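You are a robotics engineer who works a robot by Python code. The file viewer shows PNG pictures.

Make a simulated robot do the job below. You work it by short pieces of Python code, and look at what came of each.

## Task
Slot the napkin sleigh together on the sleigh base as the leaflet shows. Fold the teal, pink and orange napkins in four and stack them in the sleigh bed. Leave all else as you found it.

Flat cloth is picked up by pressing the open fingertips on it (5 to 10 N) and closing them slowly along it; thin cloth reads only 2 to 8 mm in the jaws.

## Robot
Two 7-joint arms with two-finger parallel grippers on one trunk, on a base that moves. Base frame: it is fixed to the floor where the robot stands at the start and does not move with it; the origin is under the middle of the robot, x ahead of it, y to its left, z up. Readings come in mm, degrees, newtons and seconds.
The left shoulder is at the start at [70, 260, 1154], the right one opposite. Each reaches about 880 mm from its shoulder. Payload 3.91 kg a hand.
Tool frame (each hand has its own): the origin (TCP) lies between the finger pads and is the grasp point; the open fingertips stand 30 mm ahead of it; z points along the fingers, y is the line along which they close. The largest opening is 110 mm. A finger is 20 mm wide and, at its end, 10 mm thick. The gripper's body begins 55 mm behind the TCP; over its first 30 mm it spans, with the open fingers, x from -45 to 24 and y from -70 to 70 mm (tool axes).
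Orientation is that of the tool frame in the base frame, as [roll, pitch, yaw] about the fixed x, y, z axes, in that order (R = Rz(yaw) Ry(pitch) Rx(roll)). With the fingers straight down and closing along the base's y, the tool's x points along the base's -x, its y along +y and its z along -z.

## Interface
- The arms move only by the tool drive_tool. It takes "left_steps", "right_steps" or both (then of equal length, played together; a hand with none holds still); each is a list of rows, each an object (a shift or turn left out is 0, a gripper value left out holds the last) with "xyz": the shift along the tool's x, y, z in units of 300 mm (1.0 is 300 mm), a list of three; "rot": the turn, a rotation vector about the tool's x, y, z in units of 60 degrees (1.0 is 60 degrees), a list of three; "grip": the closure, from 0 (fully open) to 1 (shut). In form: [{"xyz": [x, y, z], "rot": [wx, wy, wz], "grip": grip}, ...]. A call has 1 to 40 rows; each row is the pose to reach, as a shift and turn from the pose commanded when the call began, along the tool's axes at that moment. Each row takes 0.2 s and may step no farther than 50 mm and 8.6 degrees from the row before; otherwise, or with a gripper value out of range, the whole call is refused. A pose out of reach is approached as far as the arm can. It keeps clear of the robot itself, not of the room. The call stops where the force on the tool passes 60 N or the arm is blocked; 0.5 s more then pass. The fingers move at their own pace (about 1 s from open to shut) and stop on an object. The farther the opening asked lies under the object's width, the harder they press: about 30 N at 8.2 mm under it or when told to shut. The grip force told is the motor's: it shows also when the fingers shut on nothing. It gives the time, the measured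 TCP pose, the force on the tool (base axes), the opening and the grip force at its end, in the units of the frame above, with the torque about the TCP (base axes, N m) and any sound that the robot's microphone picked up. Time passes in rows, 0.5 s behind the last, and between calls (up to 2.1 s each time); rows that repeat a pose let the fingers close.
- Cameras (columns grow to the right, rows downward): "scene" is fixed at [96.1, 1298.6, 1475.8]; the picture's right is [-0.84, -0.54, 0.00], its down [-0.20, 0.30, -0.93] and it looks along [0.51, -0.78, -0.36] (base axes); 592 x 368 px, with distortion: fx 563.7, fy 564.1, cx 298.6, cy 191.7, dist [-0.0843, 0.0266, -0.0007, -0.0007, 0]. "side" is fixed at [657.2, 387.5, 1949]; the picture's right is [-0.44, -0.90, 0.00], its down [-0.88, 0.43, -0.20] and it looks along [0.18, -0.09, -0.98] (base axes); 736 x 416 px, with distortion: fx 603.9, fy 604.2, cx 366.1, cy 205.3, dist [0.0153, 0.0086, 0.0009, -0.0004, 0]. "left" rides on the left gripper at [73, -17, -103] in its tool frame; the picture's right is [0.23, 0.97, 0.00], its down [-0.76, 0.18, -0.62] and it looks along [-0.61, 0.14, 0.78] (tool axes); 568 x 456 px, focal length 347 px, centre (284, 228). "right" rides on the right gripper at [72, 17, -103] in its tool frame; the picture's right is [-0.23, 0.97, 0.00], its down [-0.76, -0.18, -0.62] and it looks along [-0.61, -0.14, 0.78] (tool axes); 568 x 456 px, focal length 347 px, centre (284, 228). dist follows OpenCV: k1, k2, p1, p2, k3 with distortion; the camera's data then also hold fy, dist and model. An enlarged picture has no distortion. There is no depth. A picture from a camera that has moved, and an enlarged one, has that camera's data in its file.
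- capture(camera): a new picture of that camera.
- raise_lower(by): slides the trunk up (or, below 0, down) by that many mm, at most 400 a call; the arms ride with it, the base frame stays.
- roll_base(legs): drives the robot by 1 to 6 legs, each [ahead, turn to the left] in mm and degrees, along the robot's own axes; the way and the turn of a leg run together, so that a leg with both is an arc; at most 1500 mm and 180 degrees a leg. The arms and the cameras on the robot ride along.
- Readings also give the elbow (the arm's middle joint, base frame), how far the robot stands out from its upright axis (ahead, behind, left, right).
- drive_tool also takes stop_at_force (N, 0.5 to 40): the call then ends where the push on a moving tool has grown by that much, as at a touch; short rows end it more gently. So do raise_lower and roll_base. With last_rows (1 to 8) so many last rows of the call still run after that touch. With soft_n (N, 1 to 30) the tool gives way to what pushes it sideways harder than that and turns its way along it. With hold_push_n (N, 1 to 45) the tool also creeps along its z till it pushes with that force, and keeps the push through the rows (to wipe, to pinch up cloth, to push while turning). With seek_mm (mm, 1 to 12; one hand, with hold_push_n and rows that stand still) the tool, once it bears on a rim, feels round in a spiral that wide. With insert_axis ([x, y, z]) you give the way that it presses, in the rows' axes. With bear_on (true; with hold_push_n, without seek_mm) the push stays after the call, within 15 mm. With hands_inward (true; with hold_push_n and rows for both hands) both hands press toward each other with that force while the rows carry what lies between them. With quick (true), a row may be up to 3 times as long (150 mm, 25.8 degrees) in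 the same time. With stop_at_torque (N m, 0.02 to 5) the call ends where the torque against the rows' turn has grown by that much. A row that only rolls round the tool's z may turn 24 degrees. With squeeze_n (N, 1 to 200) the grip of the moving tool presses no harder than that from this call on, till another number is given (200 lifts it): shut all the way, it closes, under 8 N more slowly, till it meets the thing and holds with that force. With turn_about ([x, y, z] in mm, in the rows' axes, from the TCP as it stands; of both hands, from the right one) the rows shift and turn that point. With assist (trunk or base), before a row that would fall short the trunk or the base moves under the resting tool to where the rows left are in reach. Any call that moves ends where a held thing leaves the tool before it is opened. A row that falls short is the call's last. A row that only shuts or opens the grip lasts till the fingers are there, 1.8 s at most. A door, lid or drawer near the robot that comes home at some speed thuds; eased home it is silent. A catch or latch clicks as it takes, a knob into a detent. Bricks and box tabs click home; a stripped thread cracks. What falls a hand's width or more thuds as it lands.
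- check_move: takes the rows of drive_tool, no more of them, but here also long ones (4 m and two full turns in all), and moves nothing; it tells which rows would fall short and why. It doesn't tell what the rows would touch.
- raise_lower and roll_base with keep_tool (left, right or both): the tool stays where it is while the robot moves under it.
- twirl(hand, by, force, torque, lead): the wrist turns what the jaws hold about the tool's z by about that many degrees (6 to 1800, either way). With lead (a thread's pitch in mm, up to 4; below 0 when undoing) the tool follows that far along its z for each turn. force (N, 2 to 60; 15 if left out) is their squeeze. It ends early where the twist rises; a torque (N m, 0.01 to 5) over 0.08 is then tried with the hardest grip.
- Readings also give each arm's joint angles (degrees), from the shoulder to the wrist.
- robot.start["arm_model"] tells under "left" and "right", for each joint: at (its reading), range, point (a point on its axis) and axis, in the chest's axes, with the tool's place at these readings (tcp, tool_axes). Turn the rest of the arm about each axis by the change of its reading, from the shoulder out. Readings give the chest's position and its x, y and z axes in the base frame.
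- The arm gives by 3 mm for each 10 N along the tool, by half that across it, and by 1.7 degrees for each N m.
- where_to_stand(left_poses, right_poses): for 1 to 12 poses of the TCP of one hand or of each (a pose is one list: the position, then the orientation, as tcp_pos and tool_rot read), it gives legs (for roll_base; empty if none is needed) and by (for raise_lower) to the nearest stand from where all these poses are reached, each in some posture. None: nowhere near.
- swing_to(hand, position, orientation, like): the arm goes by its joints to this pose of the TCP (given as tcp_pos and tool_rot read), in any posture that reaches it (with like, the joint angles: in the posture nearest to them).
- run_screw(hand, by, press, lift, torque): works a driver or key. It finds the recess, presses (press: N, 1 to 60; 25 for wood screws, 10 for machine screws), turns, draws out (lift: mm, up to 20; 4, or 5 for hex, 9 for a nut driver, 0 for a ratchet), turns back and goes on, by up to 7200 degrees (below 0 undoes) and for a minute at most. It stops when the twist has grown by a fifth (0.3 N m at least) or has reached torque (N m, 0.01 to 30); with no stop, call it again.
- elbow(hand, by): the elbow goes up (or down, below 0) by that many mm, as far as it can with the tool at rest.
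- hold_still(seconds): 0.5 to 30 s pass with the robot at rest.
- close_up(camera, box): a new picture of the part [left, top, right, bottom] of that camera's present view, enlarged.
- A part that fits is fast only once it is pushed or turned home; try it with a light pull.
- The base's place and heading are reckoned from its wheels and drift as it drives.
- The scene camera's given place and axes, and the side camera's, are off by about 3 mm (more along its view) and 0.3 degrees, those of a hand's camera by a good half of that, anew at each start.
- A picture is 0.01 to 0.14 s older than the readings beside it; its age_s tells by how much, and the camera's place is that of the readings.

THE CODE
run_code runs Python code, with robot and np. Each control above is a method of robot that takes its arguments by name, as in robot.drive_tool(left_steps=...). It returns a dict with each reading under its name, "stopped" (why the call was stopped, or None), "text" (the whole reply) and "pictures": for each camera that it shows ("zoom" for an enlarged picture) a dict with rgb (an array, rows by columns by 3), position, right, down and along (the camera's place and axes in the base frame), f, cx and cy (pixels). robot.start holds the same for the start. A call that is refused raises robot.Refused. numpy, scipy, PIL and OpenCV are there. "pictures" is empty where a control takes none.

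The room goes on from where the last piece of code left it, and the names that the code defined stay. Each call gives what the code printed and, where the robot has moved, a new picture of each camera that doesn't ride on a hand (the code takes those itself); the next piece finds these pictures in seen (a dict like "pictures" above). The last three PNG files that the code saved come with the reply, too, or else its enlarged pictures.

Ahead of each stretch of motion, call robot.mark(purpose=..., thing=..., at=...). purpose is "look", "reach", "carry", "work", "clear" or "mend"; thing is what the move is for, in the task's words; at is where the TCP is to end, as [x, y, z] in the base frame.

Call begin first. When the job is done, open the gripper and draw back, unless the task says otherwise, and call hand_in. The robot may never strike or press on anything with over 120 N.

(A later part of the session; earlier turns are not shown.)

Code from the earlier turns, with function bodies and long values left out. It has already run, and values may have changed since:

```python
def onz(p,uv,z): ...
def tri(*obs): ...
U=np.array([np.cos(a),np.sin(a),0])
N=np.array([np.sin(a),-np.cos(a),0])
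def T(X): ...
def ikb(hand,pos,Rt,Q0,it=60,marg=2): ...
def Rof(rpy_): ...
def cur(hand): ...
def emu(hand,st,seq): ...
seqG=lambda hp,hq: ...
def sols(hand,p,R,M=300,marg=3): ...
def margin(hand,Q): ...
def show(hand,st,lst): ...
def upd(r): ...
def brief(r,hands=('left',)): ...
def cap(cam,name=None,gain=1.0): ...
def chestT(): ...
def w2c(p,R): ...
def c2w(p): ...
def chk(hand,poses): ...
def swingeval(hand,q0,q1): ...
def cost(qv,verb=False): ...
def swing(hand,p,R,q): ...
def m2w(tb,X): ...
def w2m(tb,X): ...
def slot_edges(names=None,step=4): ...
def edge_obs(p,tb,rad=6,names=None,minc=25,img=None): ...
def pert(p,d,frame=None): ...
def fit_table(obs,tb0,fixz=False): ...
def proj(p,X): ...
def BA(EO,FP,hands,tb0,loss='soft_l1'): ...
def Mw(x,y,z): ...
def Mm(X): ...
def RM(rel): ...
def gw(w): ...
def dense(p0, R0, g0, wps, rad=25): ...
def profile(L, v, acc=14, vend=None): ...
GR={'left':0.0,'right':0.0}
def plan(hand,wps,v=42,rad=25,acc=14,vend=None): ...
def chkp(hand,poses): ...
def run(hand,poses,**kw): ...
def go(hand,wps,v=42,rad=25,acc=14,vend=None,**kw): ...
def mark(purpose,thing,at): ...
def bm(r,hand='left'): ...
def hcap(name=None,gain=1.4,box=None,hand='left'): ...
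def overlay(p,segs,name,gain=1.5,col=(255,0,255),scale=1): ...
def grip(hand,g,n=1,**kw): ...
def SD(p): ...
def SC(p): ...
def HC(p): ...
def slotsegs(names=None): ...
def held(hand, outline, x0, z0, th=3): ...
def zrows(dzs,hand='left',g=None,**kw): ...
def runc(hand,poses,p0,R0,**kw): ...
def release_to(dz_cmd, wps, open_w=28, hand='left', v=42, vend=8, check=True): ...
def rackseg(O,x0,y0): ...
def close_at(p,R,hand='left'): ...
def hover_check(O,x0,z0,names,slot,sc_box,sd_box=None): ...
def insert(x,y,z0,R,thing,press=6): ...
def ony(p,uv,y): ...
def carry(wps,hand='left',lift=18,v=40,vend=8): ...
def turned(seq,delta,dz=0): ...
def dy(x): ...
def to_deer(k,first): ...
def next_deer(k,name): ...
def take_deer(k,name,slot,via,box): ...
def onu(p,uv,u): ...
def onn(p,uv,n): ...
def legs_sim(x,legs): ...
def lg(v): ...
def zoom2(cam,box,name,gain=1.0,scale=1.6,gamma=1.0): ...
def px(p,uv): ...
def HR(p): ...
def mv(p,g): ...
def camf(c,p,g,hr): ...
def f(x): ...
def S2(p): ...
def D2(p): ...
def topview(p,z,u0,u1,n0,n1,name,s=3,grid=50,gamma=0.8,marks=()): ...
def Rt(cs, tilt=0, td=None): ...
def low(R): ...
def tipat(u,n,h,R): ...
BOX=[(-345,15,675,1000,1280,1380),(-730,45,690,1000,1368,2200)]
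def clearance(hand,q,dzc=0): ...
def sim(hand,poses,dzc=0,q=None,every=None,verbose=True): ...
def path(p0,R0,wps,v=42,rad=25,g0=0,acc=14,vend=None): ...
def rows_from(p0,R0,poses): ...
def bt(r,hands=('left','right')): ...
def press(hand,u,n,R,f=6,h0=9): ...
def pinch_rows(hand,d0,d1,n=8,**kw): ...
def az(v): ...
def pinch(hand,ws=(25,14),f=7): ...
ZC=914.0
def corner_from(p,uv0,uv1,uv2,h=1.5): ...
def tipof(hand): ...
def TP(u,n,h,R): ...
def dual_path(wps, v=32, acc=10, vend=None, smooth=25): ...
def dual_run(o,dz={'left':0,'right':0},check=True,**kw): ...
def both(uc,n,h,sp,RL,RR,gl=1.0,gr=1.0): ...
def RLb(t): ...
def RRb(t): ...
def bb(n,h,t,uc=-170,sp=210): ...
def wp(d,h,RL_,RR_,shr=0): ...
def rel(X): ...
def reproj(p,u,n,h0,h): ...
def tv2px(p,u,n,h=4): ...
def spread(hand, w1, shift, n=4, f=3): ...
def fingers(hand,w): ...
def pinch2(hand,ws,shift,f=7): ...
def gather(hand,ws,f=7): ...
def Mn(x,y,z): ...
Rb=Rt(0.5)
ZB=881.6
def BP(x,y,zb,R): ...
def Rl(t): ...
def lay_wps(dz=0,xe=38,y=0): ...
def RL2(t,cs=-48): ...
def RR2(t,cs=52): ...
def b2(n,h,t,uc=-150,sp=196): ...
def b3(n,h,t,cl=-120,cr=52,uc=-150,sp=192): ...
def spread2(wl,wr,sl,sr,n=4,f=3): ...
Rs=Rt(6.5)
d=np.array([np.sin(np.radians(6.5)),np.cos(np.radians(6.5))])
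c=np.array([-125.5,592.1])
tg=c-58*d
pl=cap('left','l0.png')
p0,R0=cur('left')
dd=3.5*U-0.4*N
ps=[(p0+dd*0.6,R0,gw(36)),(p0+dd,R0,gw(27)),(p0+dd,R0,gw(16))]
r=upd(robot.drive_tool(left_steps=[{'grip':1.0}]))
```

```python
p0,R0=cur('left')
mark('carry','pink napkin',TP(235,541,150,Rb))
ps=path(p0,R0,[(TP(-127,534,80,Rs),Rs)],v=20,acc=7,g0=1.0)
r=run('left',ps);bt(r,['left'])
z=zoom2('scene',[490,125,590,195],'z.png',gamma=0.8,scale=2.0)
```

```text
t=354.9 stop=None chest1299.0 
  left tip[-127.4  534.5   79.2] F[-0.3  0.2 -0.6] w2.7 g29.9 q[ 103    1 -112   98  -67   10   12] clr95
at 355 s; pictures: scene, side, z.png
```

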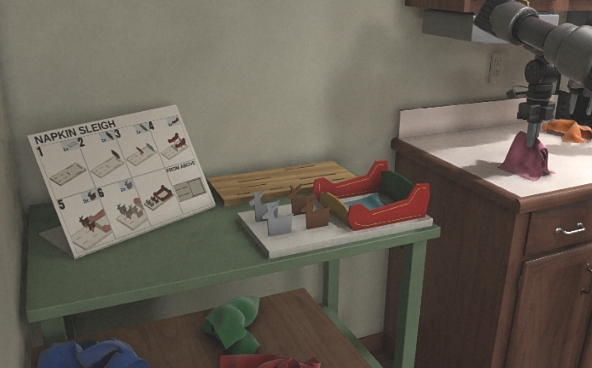

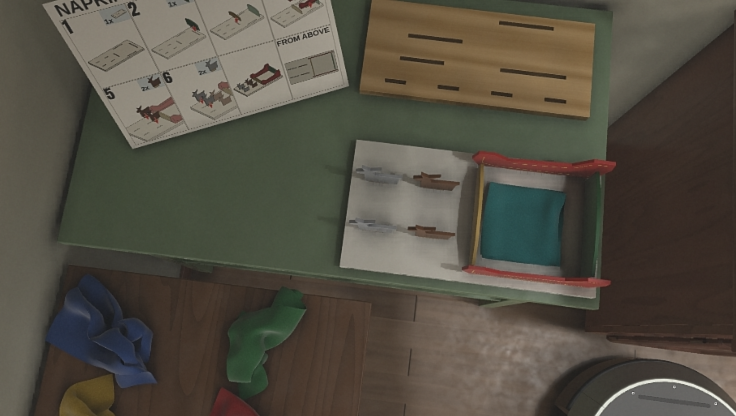

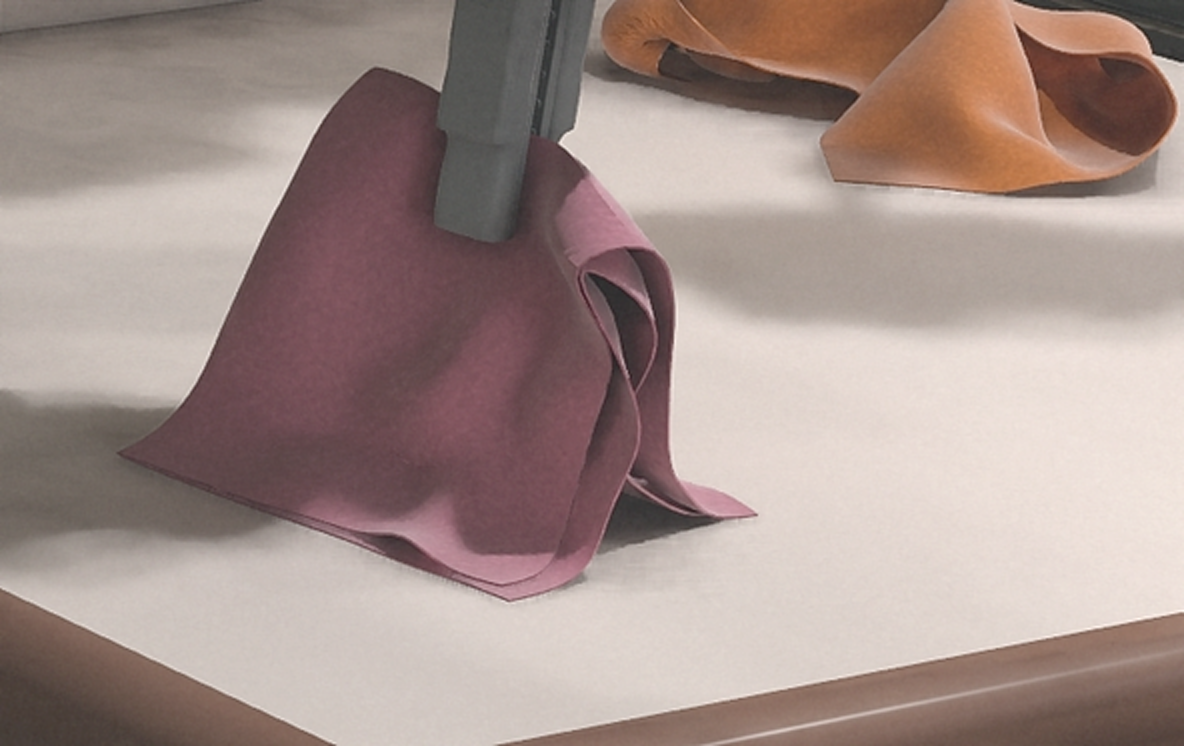

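```python
p0,R0=cur('left')
tg=(235,541,150)
ps=path(p0,R0,[(TP(-125,534,150,Rs),Rs),(TP(-30,535,160,Rt(4)),Rt(4)),(TP(*tg,Rb),Rb)],v=28,acc=7,rad=45,g0=1.0)
print(len(ps));sim('left',ps);t=chkp('left',ps);print(t[:200])
if 'every row' in t:
    r=run('left',ps);bt(r,['left'])
    pl=cap('left','l0.png')
    z=zoom2('scene',[370,100,490,195],'z.png',gamma=0.6,scale=2.0)
    z2=zoom2('side',[620,160,736,290],'z2.png',gamma=0.6)
```

```text
19
left end [ 125.   47. -135.  110.  -66.   16.  -32.] max err 0.0 min clear 66
every row is in reach
t=359.0 stop=None chest1299.1 
  left tip[235.9 539.2 150.2] F[-0.3  0.5 -0.4] w2.7 g29.8 q[ 118   51 -122  110  -76   13  -33] clr188
at 360 s; pictures: scene, side, l0.png, z.png, z2.png
```

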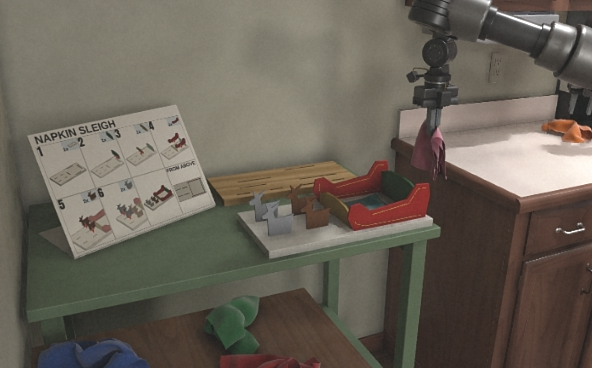

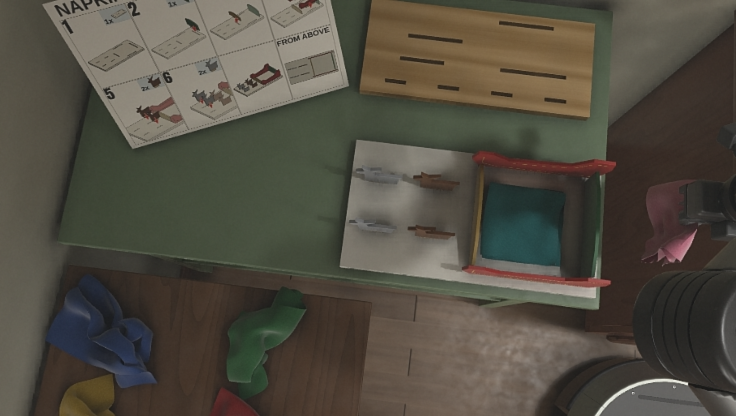

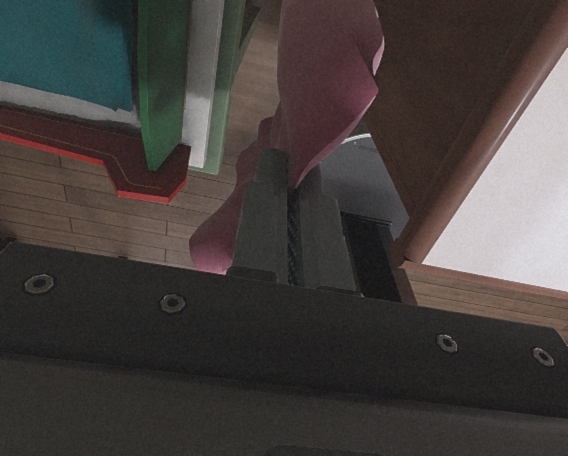

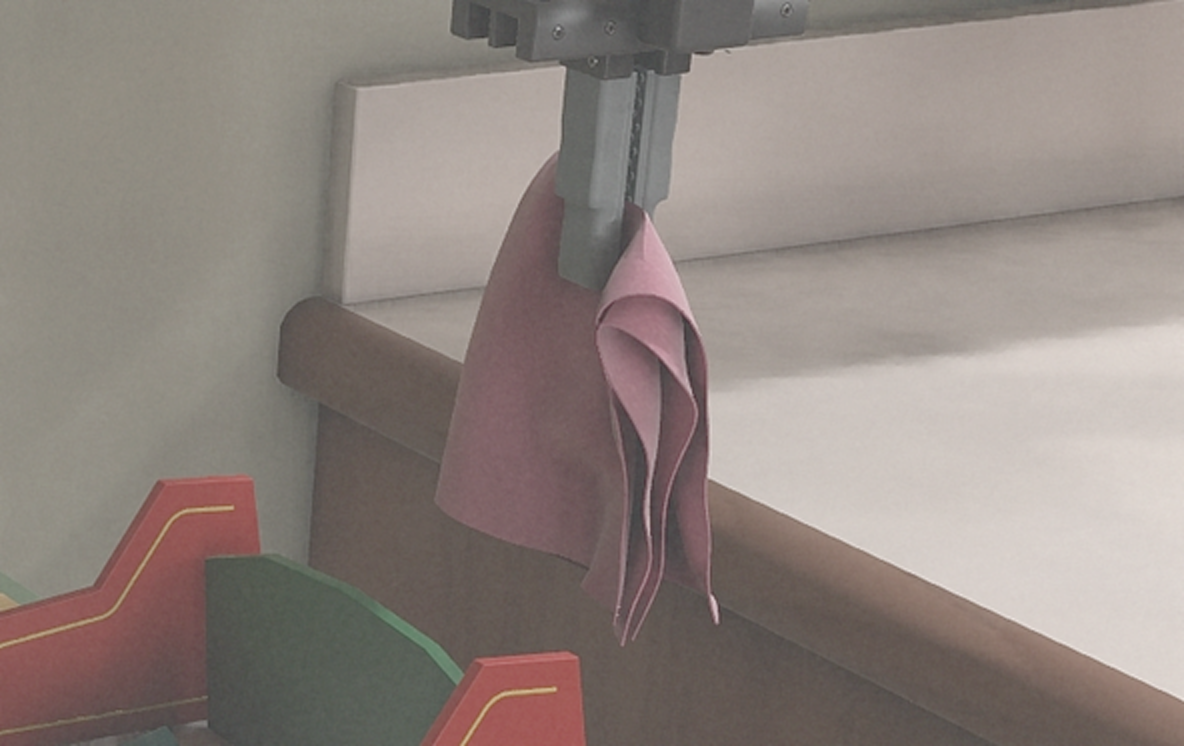

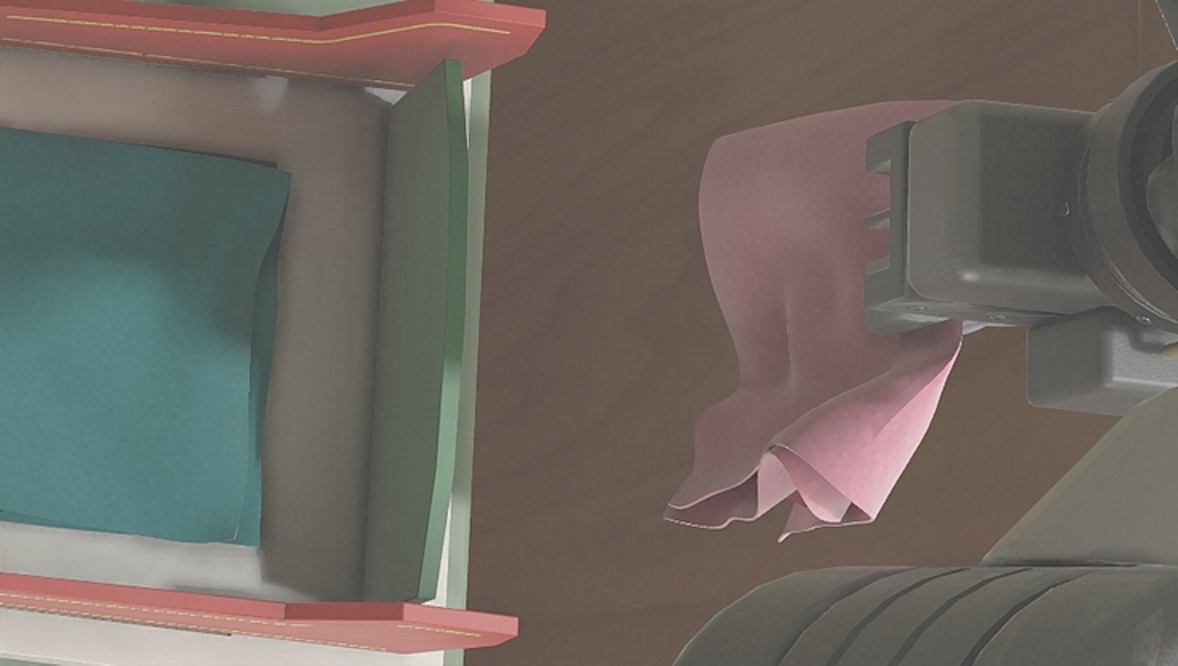

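```python
zs=S2(z);zs['sc']=z['sc']
zd=D2(z2);zd['sc']=z2['sc']
off=np.array([-7,8.5,0])
for nm,a_,b_ in [('far bottom',(437,503),(714,140)),('near bottom front',(625,643),(665,519)),('near bottom rear',(717,623),(781,541)),('near top',(598,322),(775,447))]:
    X,e=tri((zs,px(z,a_)),(zd,px(z2,b_)));print(nm,np.round(T(X)-[0,0,ZC],1),e)
print('tip px',proj(zs,cur('left')[0]-[0,0,30])*z['sc'])
```

```text
far bottom [254.9 602.4  51.3] [0.4, 0.4]
near bottom front [261.1 478.4  41. ] [0.2, 0.2]
near bottom rear [225.5 475.7  44. ] [0.1, 0.1]
near top [279.7 484.4 154.3] [0.1, 0.1]
tip px [[607.98 277.57]]
at 360 s; pictures: none, as the robot has not moved
```

```python
def lay2(dz,xe,y=0):
    return [(BP(-135,y,148,Rl(0)),Rl(0)),(BP(-92,y,140,Rl(2)),Rl(2)),(BP(-58,y,95,Rl(7)),Rl(7)),(BP(-28,y,50+dz,Rl(12)),Rl(12)),(BP(4,y,29+dz,Rl(15)),Rl(15)),(BP(xe,y,18+dz,Rl(15)),Rl(15))]
p0,R0=cur('left')
ps=path(p0,R0,lay2(7,31,y=-1),v=18,acc=6,rad=20,g0=1.0)
t=chkp('left',ps);print(t[:300])
if 'every row' in t:
    mark('carry','pink napkin',ps[-1][0])
    r=run('left',ps);bt(r,['left'])
    pl=cap('left')
    topview(HC(pl),ZB+10,310,530,430,650,'t.png',s=4,grid=20,gamma=0.55)
    z=zoom2('scene',[300,140,445,240],'z.png',gamma=0.7)
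    z2=zoom2('side',[460,140,625,300],'z2.png',gamma=0.7)
```

```text
every row is in reach
t=363.8 stop=None chest1299.0 
  left tip[450.4 540.8  -8.7] F[-0.5  0.3 -0.2] w2.7 g29.7 q[  91   60 -123   58  -63   32  -89] clr435
at 364 s; pictures: scene, side, t.png, z.png, z2.png
```

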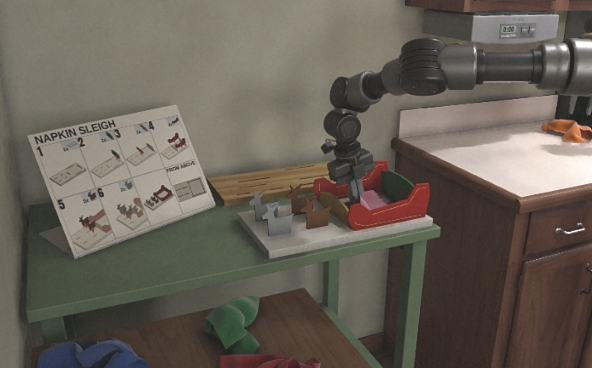

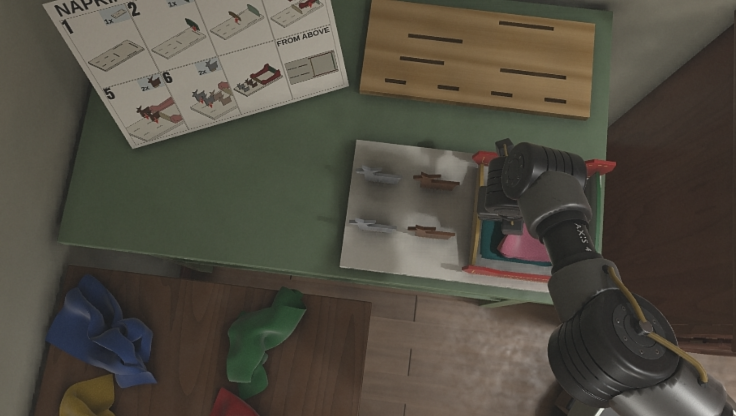

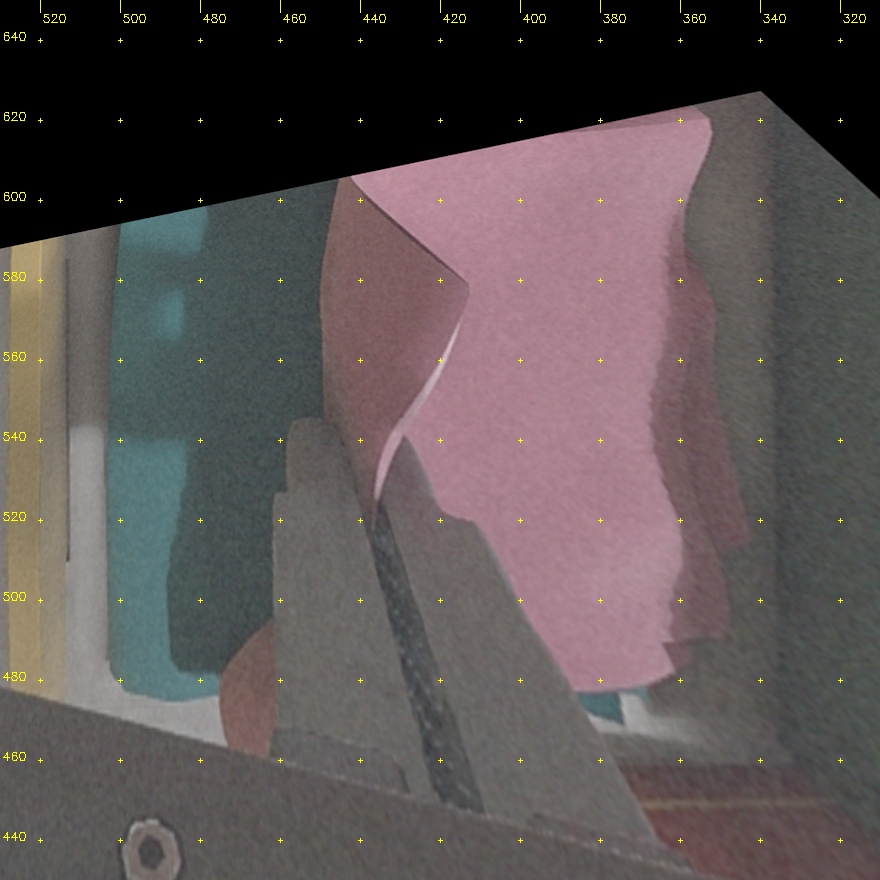

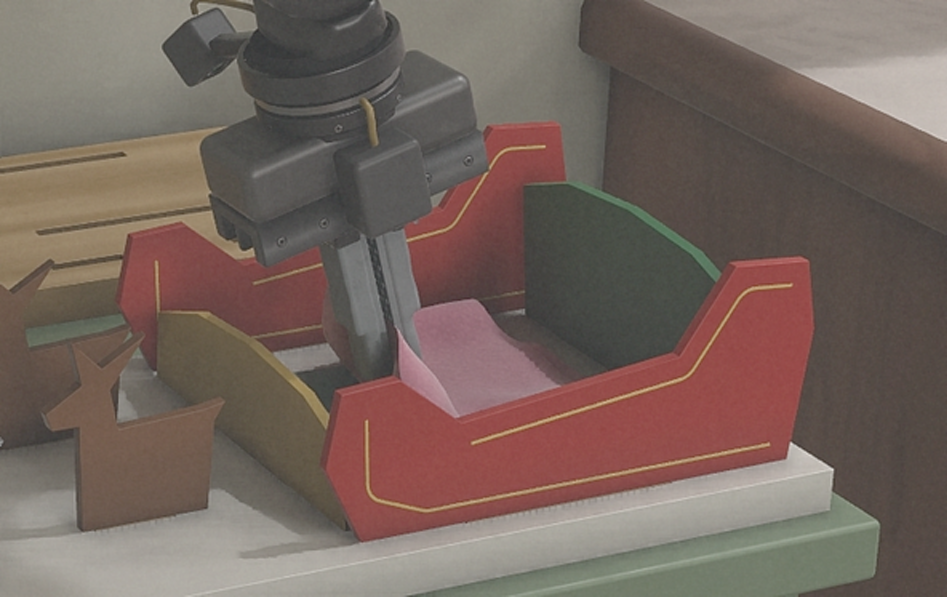

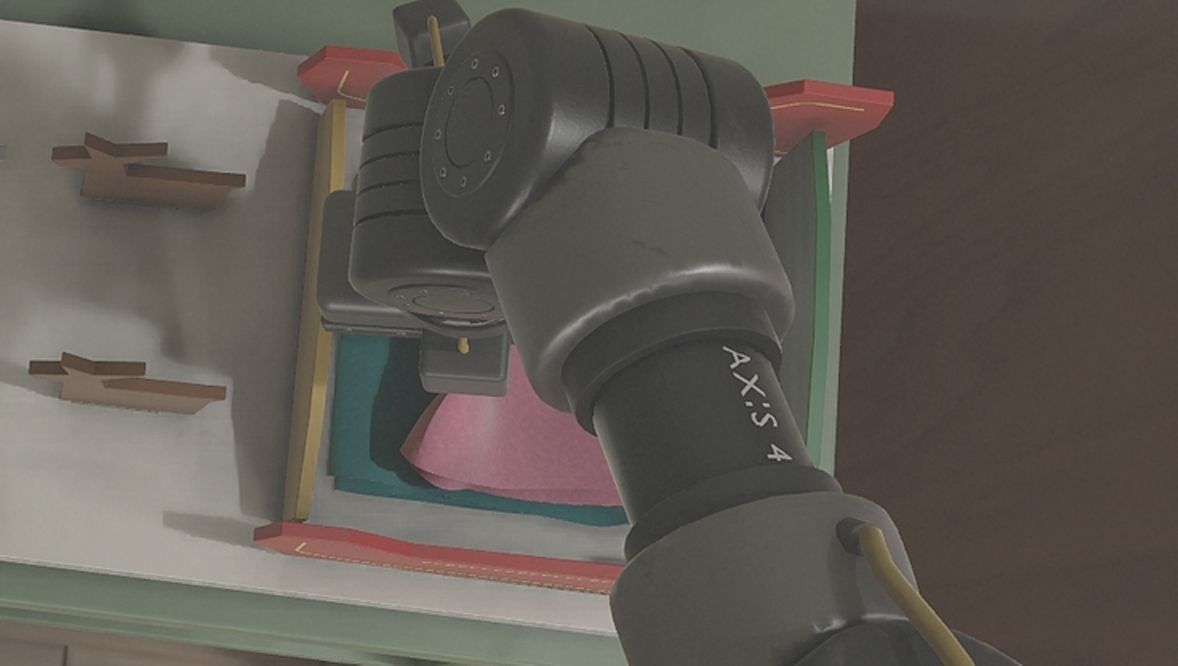

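```python
p0,R0=cur('left')
mark('clear','pink napkin',BP(20,10,170,Rl(0)))
y=-10
ps=[(BP(33,-5,24,Rl(18)),Rl(18),1.0),(BP(35,-9,23,Rl(21)),Rl(21),1.0),(BP(36,y,23,Rl(22)),Rl(22),1.0),
    (BP(38,y,23,Rl(22)),Rl(22),gw(16)),(BP(41,y,24,Rl(21)),Rl(21),gw(28)),(BP(44,y,27,Rl(19)),Rl(19),gw(36)),(BP(46,y,34,Rl(16)),Rl(16),gw(36))]
ps+=path(ps[-1][0],Rl(16),[(BP(52,y,75,Rl(11)),Rl(11),gw(40)),(BP(20,15,170,Rl(0)),Rl(0),gw(44))],v=30,acc=8,g0=gw(36))
t=chkp('left',ps);print(t[:200])
r=run('left',ps);bt(r,['left'])
pl=cap('left')
topview(HC(pl),ZB+10,310,530,430,650,'t.png',s=4,grid=20,gamma=0.55)
z=zoom2('scene',[300,140,445,240],'z.png',gamma=0.7)
```

```text
every row is in reach
t=367.5 stop=None chest1298.6 
  left tip[439.7 556.2 138. ] F[-0.2  0.2 -0.3] w44.3 g0.1 q[ 117   60 -128   75  -80   17  -78] clr344
at 367 s; pictures: scene, side, t.png, z.png
```

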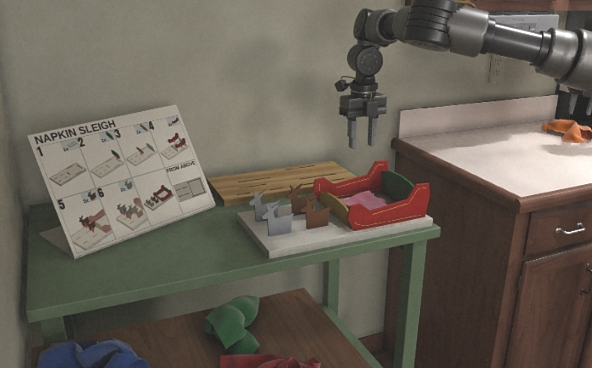

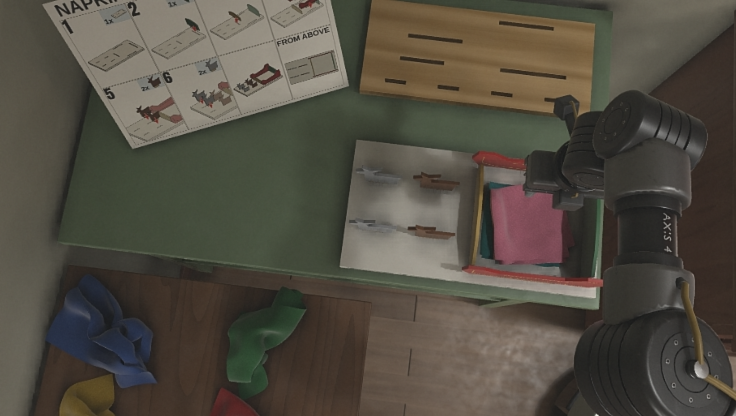

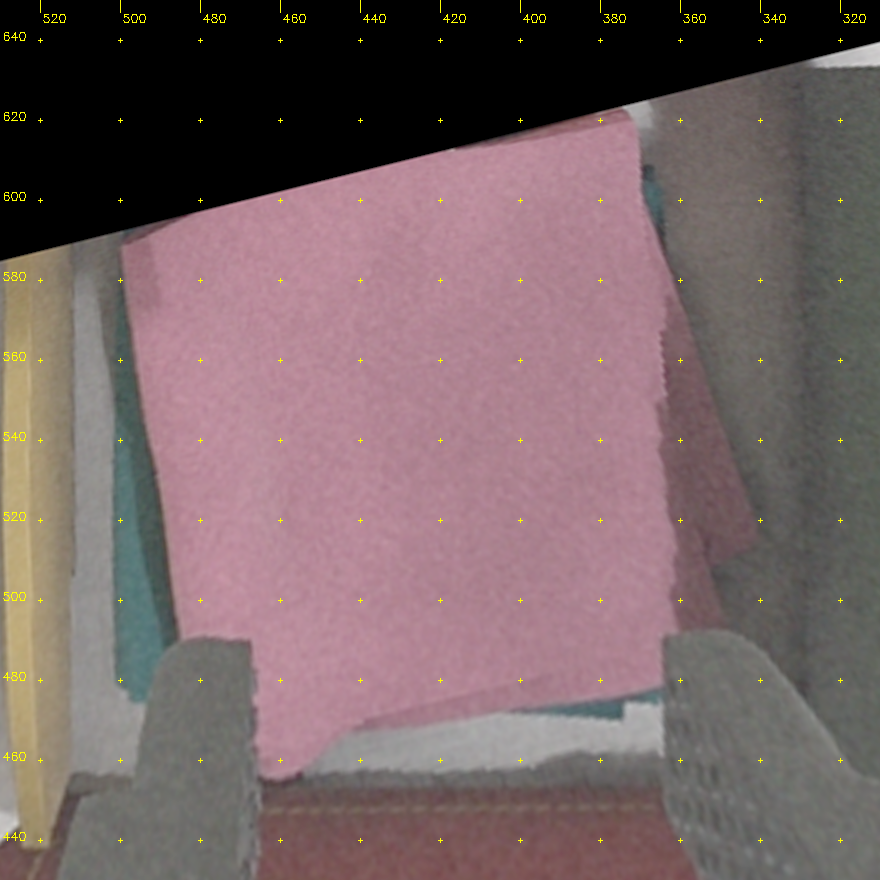

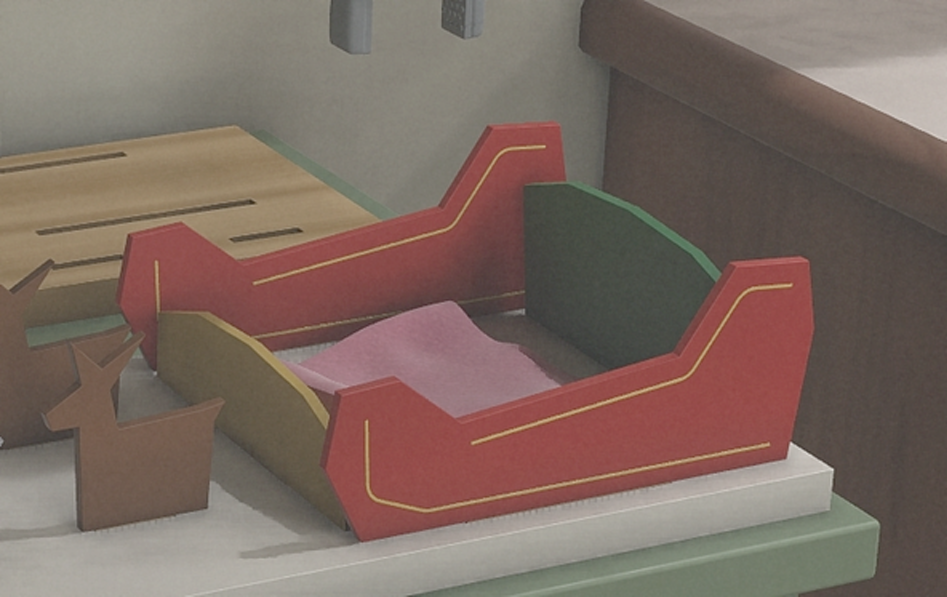

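```python
z1=zoom2('left',[220,0,430,200],'z1.png',gamma=0.5,scale=2.0)
z2=zoom2('side',[470,165,600,285],'z2.png',gamma=0.55)
```

```text
at 367 s; pictures: z1.png, z2.png
```

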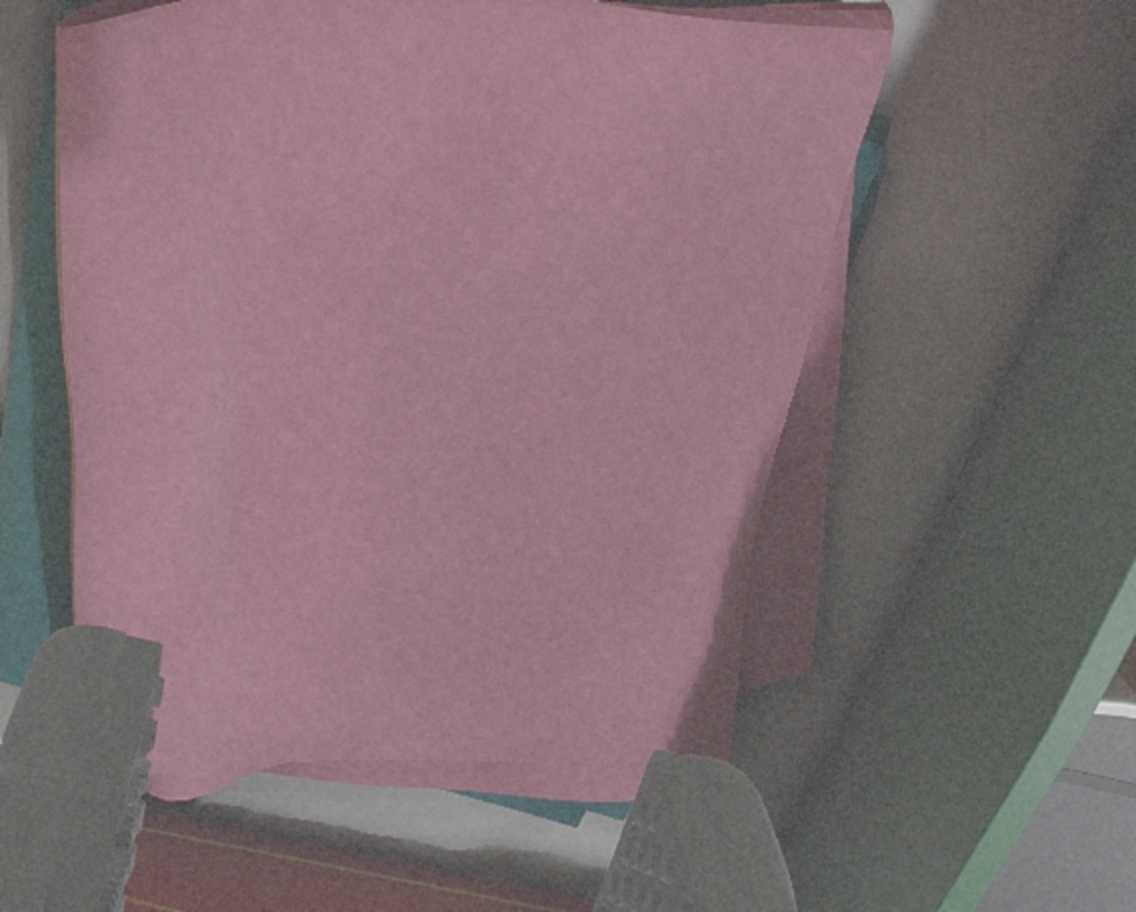

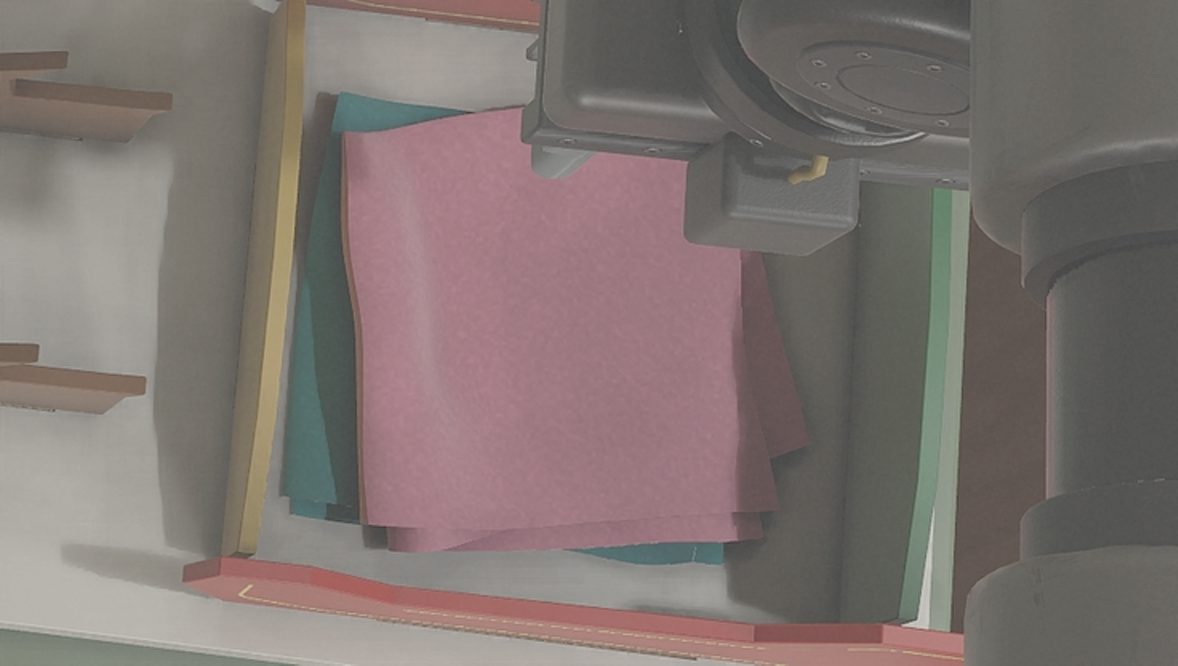

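```python
pr=cap('right')
zr=zoom2('right',[220,0,360,60],'z1.png',gamma=0.9,scale=1.6)
prh=HR(pr)
print([np.round(T(onz(prh,np.array(uv,float),ZC+1.5))[:2],1) for uv in [(252,12),(251,0),(290,7),(330,2)]])
z=zoom2('scene',[535,112,592,152],'z.png',gamma=0.7)
zs=S2(z);zs['sc']=z['sc']
```

```text
[array([-484. ,  724.3]), array([-489. ,  729.5]), array([-503.9,  706.4]), array([-524.3,  688. ])]
at 367 s; pictures: z1.png, z.png
```

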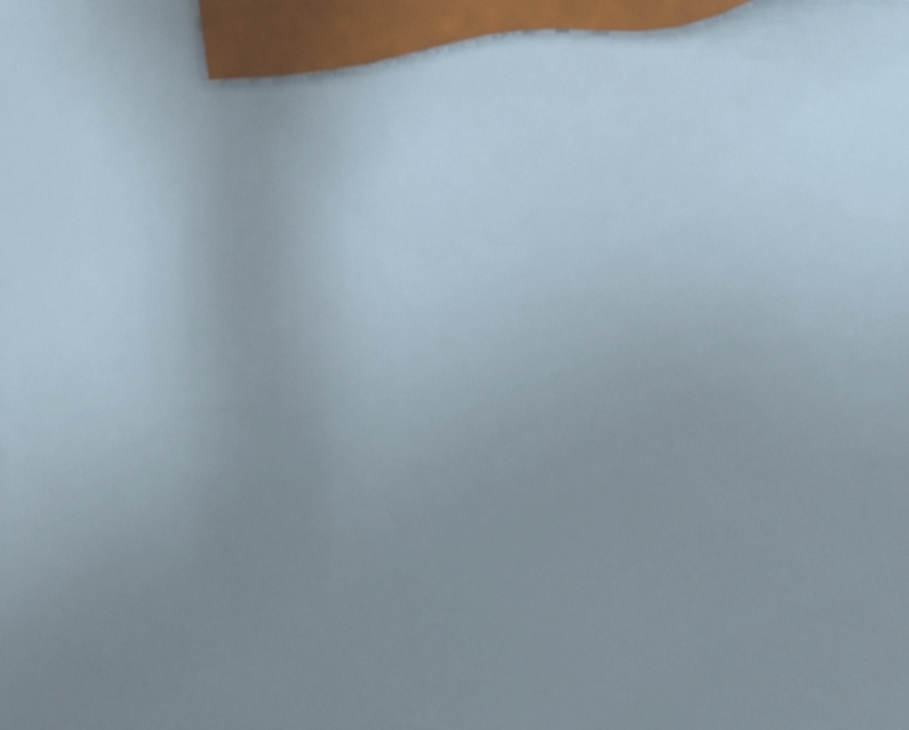

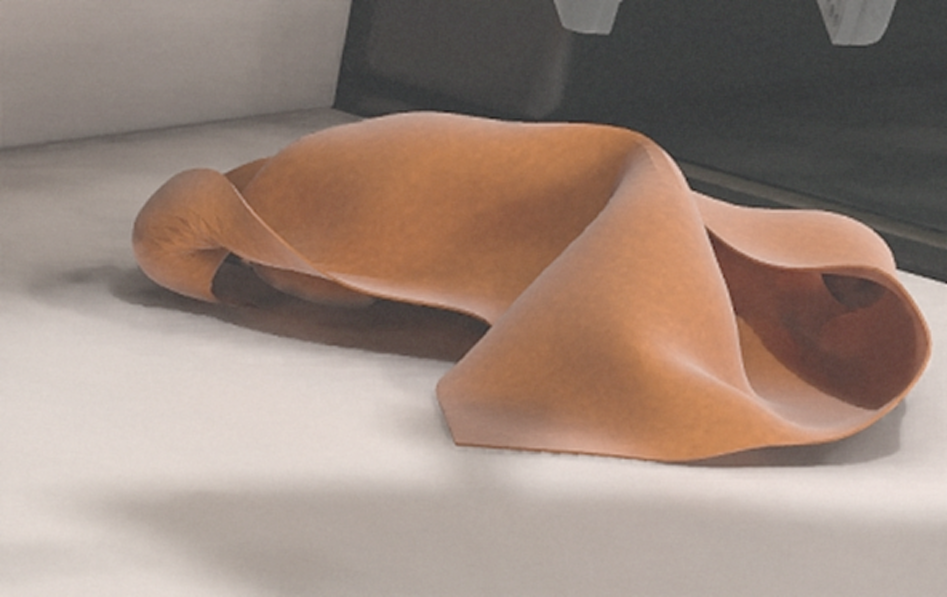

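```python
Ro=Rt(-88,10);g=np.array([-515.,725.4])
p0,R0=cur('right')
wps=[(TP(-480,705,70,Rt(-80,11)),Rt(-80,11),gw(44)),(TP(-488,724,48,Ro),Ro,gw(44))]
ps=path(p0,R0,wps,v=36,rad=25,g0=GR['right'])
print(len(ps));sim('right',ps+[(tipat(*g,2,Ro),Ro,gw(44))],every=2);t=chkp('right',ps+[(tipat(*g,2,Ro),Ro,gw(44))]);print(t[:400])
```

```text
11
   0 [-436.  635. 1069.] [ 112.   29. -122.  104.  -71.   -5.   19.] 0.0 55
   2 [-445.  651. 1056.] [ 110.   27. -123.   96.  -71.   -1.   24.] 0.0 33
   4 [-455.  670. 1041.] [ 107.   25. -124.   87.  -71.    3.   29.] 0.0 12
   6 [-466.  689. 1026.] [ 104.   23. -125.   76.  -71.    9.   32.] 0.0 3
   8 [-477.  710. 1007.] [ 100.   19. -127.   61.  -71.   15.   35.] 0.0 13
   10 [-483.  724.  992.] [  97.   17. -128.   52.  -70.   19.   35.] 0.0 21
right end [  92.   17. -131.   46.  -65.   20.   32.] max err 0.0 min clear 3
every row is in reach
at 367 s; pictures: scene, side
```

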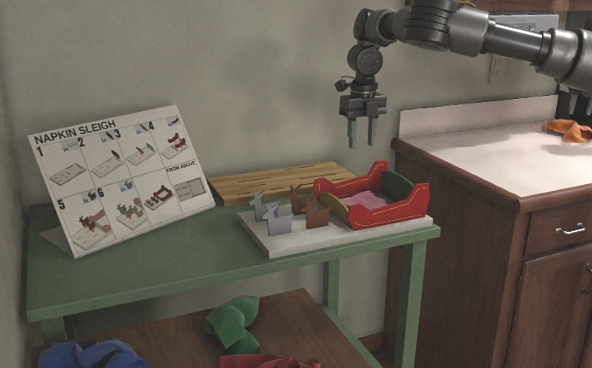

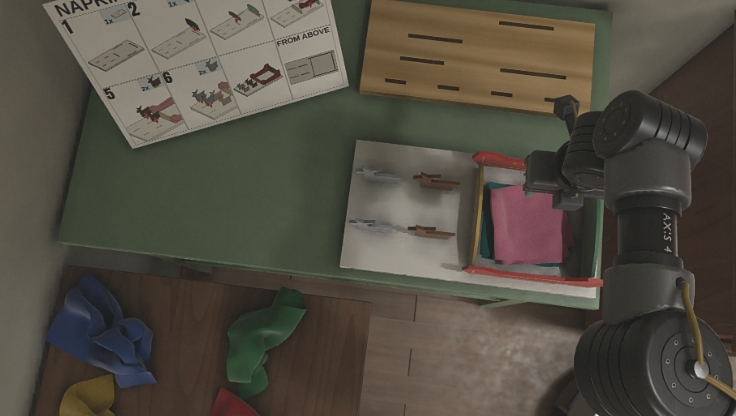

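```python
def clr2(hand,q):
    global BOX
    B=BOX;out=[]
    for b_ in B:
        BOX=[b_];out.append(round(clearance(hand,q)))
    BOX=B;return out
for tl in (0,5):
    Ro=Rt(-88,tl)
    wps=[(TP(-480,650,62,Rt(-70,8)),Rt(-70,8),gw(44)),(TP(-492,690,42,Rt(-84,tl)),Rt(-84,tl),gw(44)),(TP(-492,722,34,Ro),Ro,gw(44))]
    ps=path(p0,R0,wps,v=36,rad=25,g0=GR['right'])
    q=None
    print('tilt',tl,len(ps))
    for i,pp in enumerate(ps+[(tipat(*g,2,Ro),Ro,gw(44))]):
        q=sim('right',[pp],q=q,verbose=False)
        if i%2==0 or i>=len(ps)-1: print(' ',i,np.round(T(pp[0])),np.round(q),clr2('right',q))
    print(chkp('right',ps+[(tipat(*g,2,Ro),Ro,gw(44))])[:300])
```

```text
tilt 0 12
  0 [-436.  632. 1068.] [ 112.   29. -122.  104.  -71.   -5.   19.] [57, 73]
  2 [-448.  637. 1050.] [ 110.   29. -123.   99.  -70.   -2.   24.] [46, 63]
  4 [-461.  643. 1029.] [ 107.   30. -124.   93.  -69.    2.   30.] [39, 57]
  6 [-475.  649. 1008.] [ 104.   30. -124.   86.  -68.    7.   34.] [43, 57]
  8 [-487.  676.  993.] [ 100.   29. -124.   74.  -66.   14.   35.] [61, 57]
  10 [-492.  713.  980.] [  97.   24. -126.   57.  -64.   23.   34.] [71, 59]
  11 [-492.  722.  978.] [  96.   22. -127.   52.  -64.   25.   33.] [69, 59]
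  12 [-515.  725.  946.] [  92.   21. -130.   46.  -61.   27.   30.] [100, 88]
every row is in reach
tilt 5 11
  0 [-437.  633. 1068.] [ 112.   29. -122.  104.  -71.   -5.   20.] [57, 73]
  2 [-449.  638. 1049.] [ 110.   29. -123.   99.  -70.   -1.   25.] [45, 62]
  4 [-463.  643. 1026.] [ 106.   30. -124.   92.  -69.    3.   30.] [39, 56]
  6 [-477.  654. 1004.] [ 103.   30. -124.   84.  -68.    8.   35.] [44, 58]
  8 [-489.  692.  986.] [  99.   25. -125.   67.  -67.   15.   37.] [53, 57]
  10 [-489.  722.  978.] [  96.   19. -128.   53.  -66.   22.   35.] [50, 59]
  11 [-519.  726.  946.] [  92.   20. -131.   46.  -63.   24.   31.] [88, 87]
every row is in reach
at 367 s; pictures: scene, side
```

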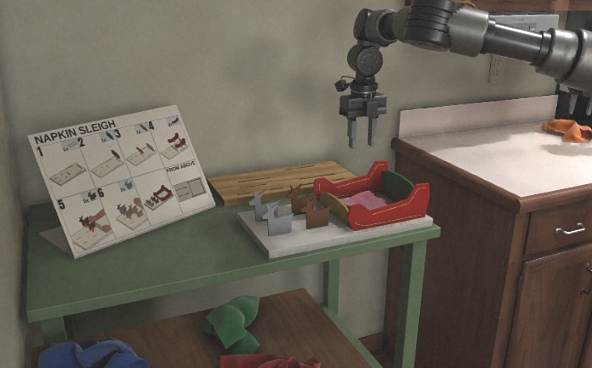

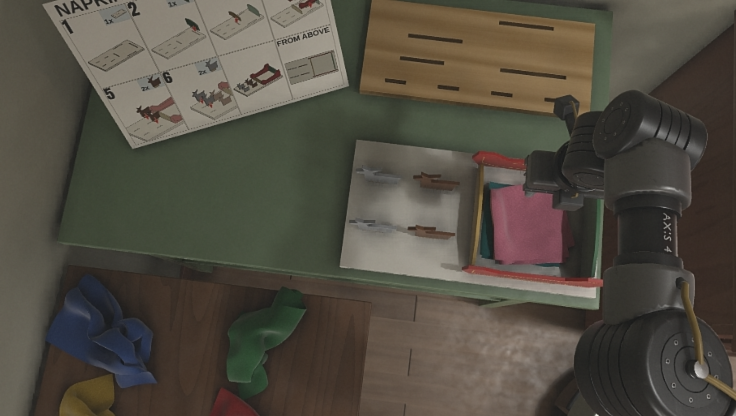

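```python
Ro=Rt(-88,0)
wps=[(TP(-480,650,62,Rt(-70,8)),Rt(-70,8),gw(44)),(TP(-492,690,42,Rt(-84,0)),Rt(-84,0),gw(44)),(TP(-494,722,34,Ro),Ro,gw(44))]
ps=path(p0,R0,wps,v=36,rad=25,g0=GR['right'])
mark('reach','orange napkin',tipat(*g,2,Ro))
r=run('right',ps);bt(r,['right'])
pr=cap('right','r.png')
topview(HR(pr),ZC+1.5,-590,-450,650,800,'t.png',s=5,grid=20,gamma=0.8)
```

```text
t=370.2 stop=None chest1298.6 
  right tip[-494.3  722.6   33.5] F[-0.  -0.2  0.1] w45.0 g0.0 q[  94   22 -121   49  -69   22   28] clr59
at 370 s; pictures: scene, side, r.png, t.png
```

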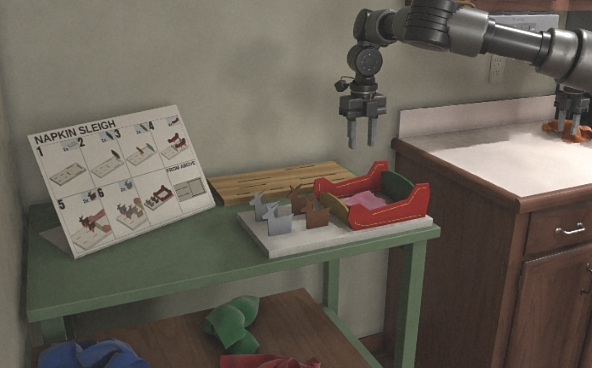

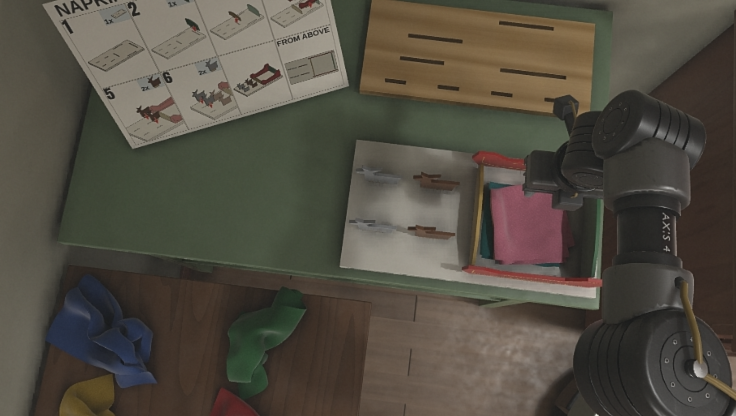

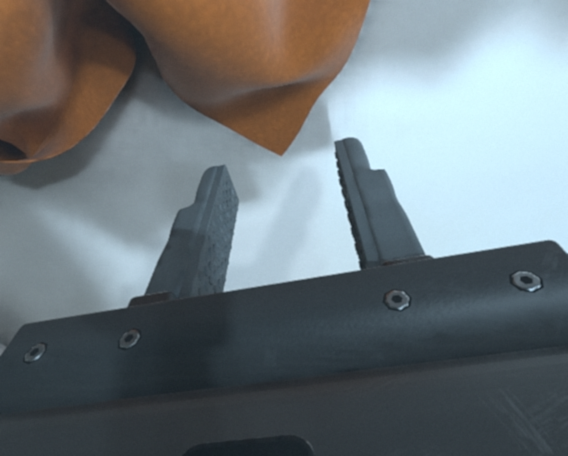

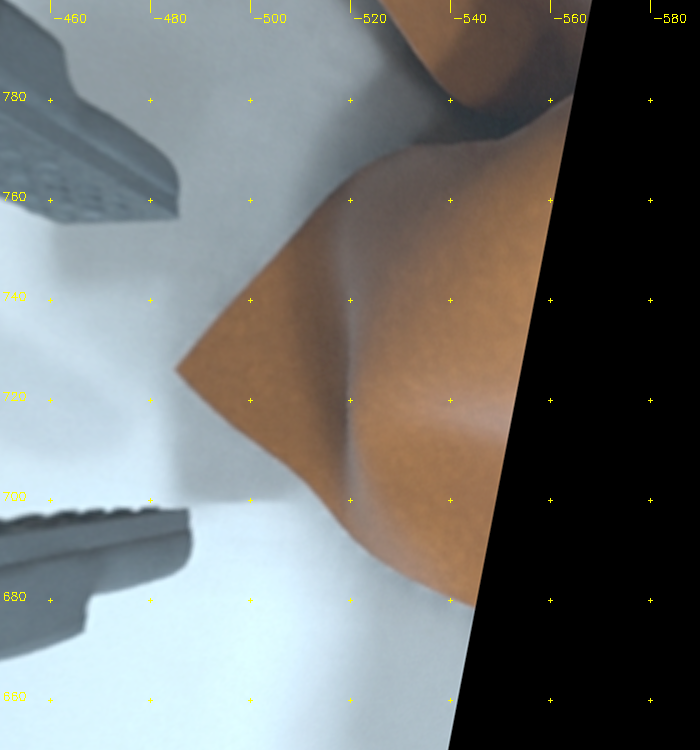

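```python
g=(-515,727.3)
p0,R0=cur('right')
ps=path(p0,R0,[(tipat(-514,727,28,Ro),Ro),(tipat(*g,10,Ro),Ro)],v=16,acc=8,rad=8,g0=GR['right'])
r=run('right',ps)
r=press('right',*g,Ro,f=4,h0=7)
pr=cap('right','r0.png')
r=pinch('right',ws=(39,34,29,24,19,14))
pr=cap('right','r.png')
z=zoom2('scene',[535,112,592,152],'z.png',gamma=0.7)
```

```text
t=373.2 stop=stopped in row 5 (right hand): the force on the tool changed by as much as was asked; the commanded pose now lies on the row's line, as far along as the tool got chest1298.5 {'stopped in row 5 (right hand)': "the force on the tool changed by as much as was asked; the commanded pose now lies on the row's line, as far along as the tool got"}
  right tip[-515.6  727.4    1.4] F[-0.   0.1  1.1] w44.8 g0.1 q[  90   21 -124   42  -66   24   24] clr89
t=375.9 stop=None chest1298.6 
  right tip[-514.8  727.5    1.2] F[-0.3 -0.6  6.6] w1.9 g29.9 q[  90   21 -123   42  -66   24   24] clr89
at 376 s; pictures: scene, side, r0.png, r.png, z.png
```

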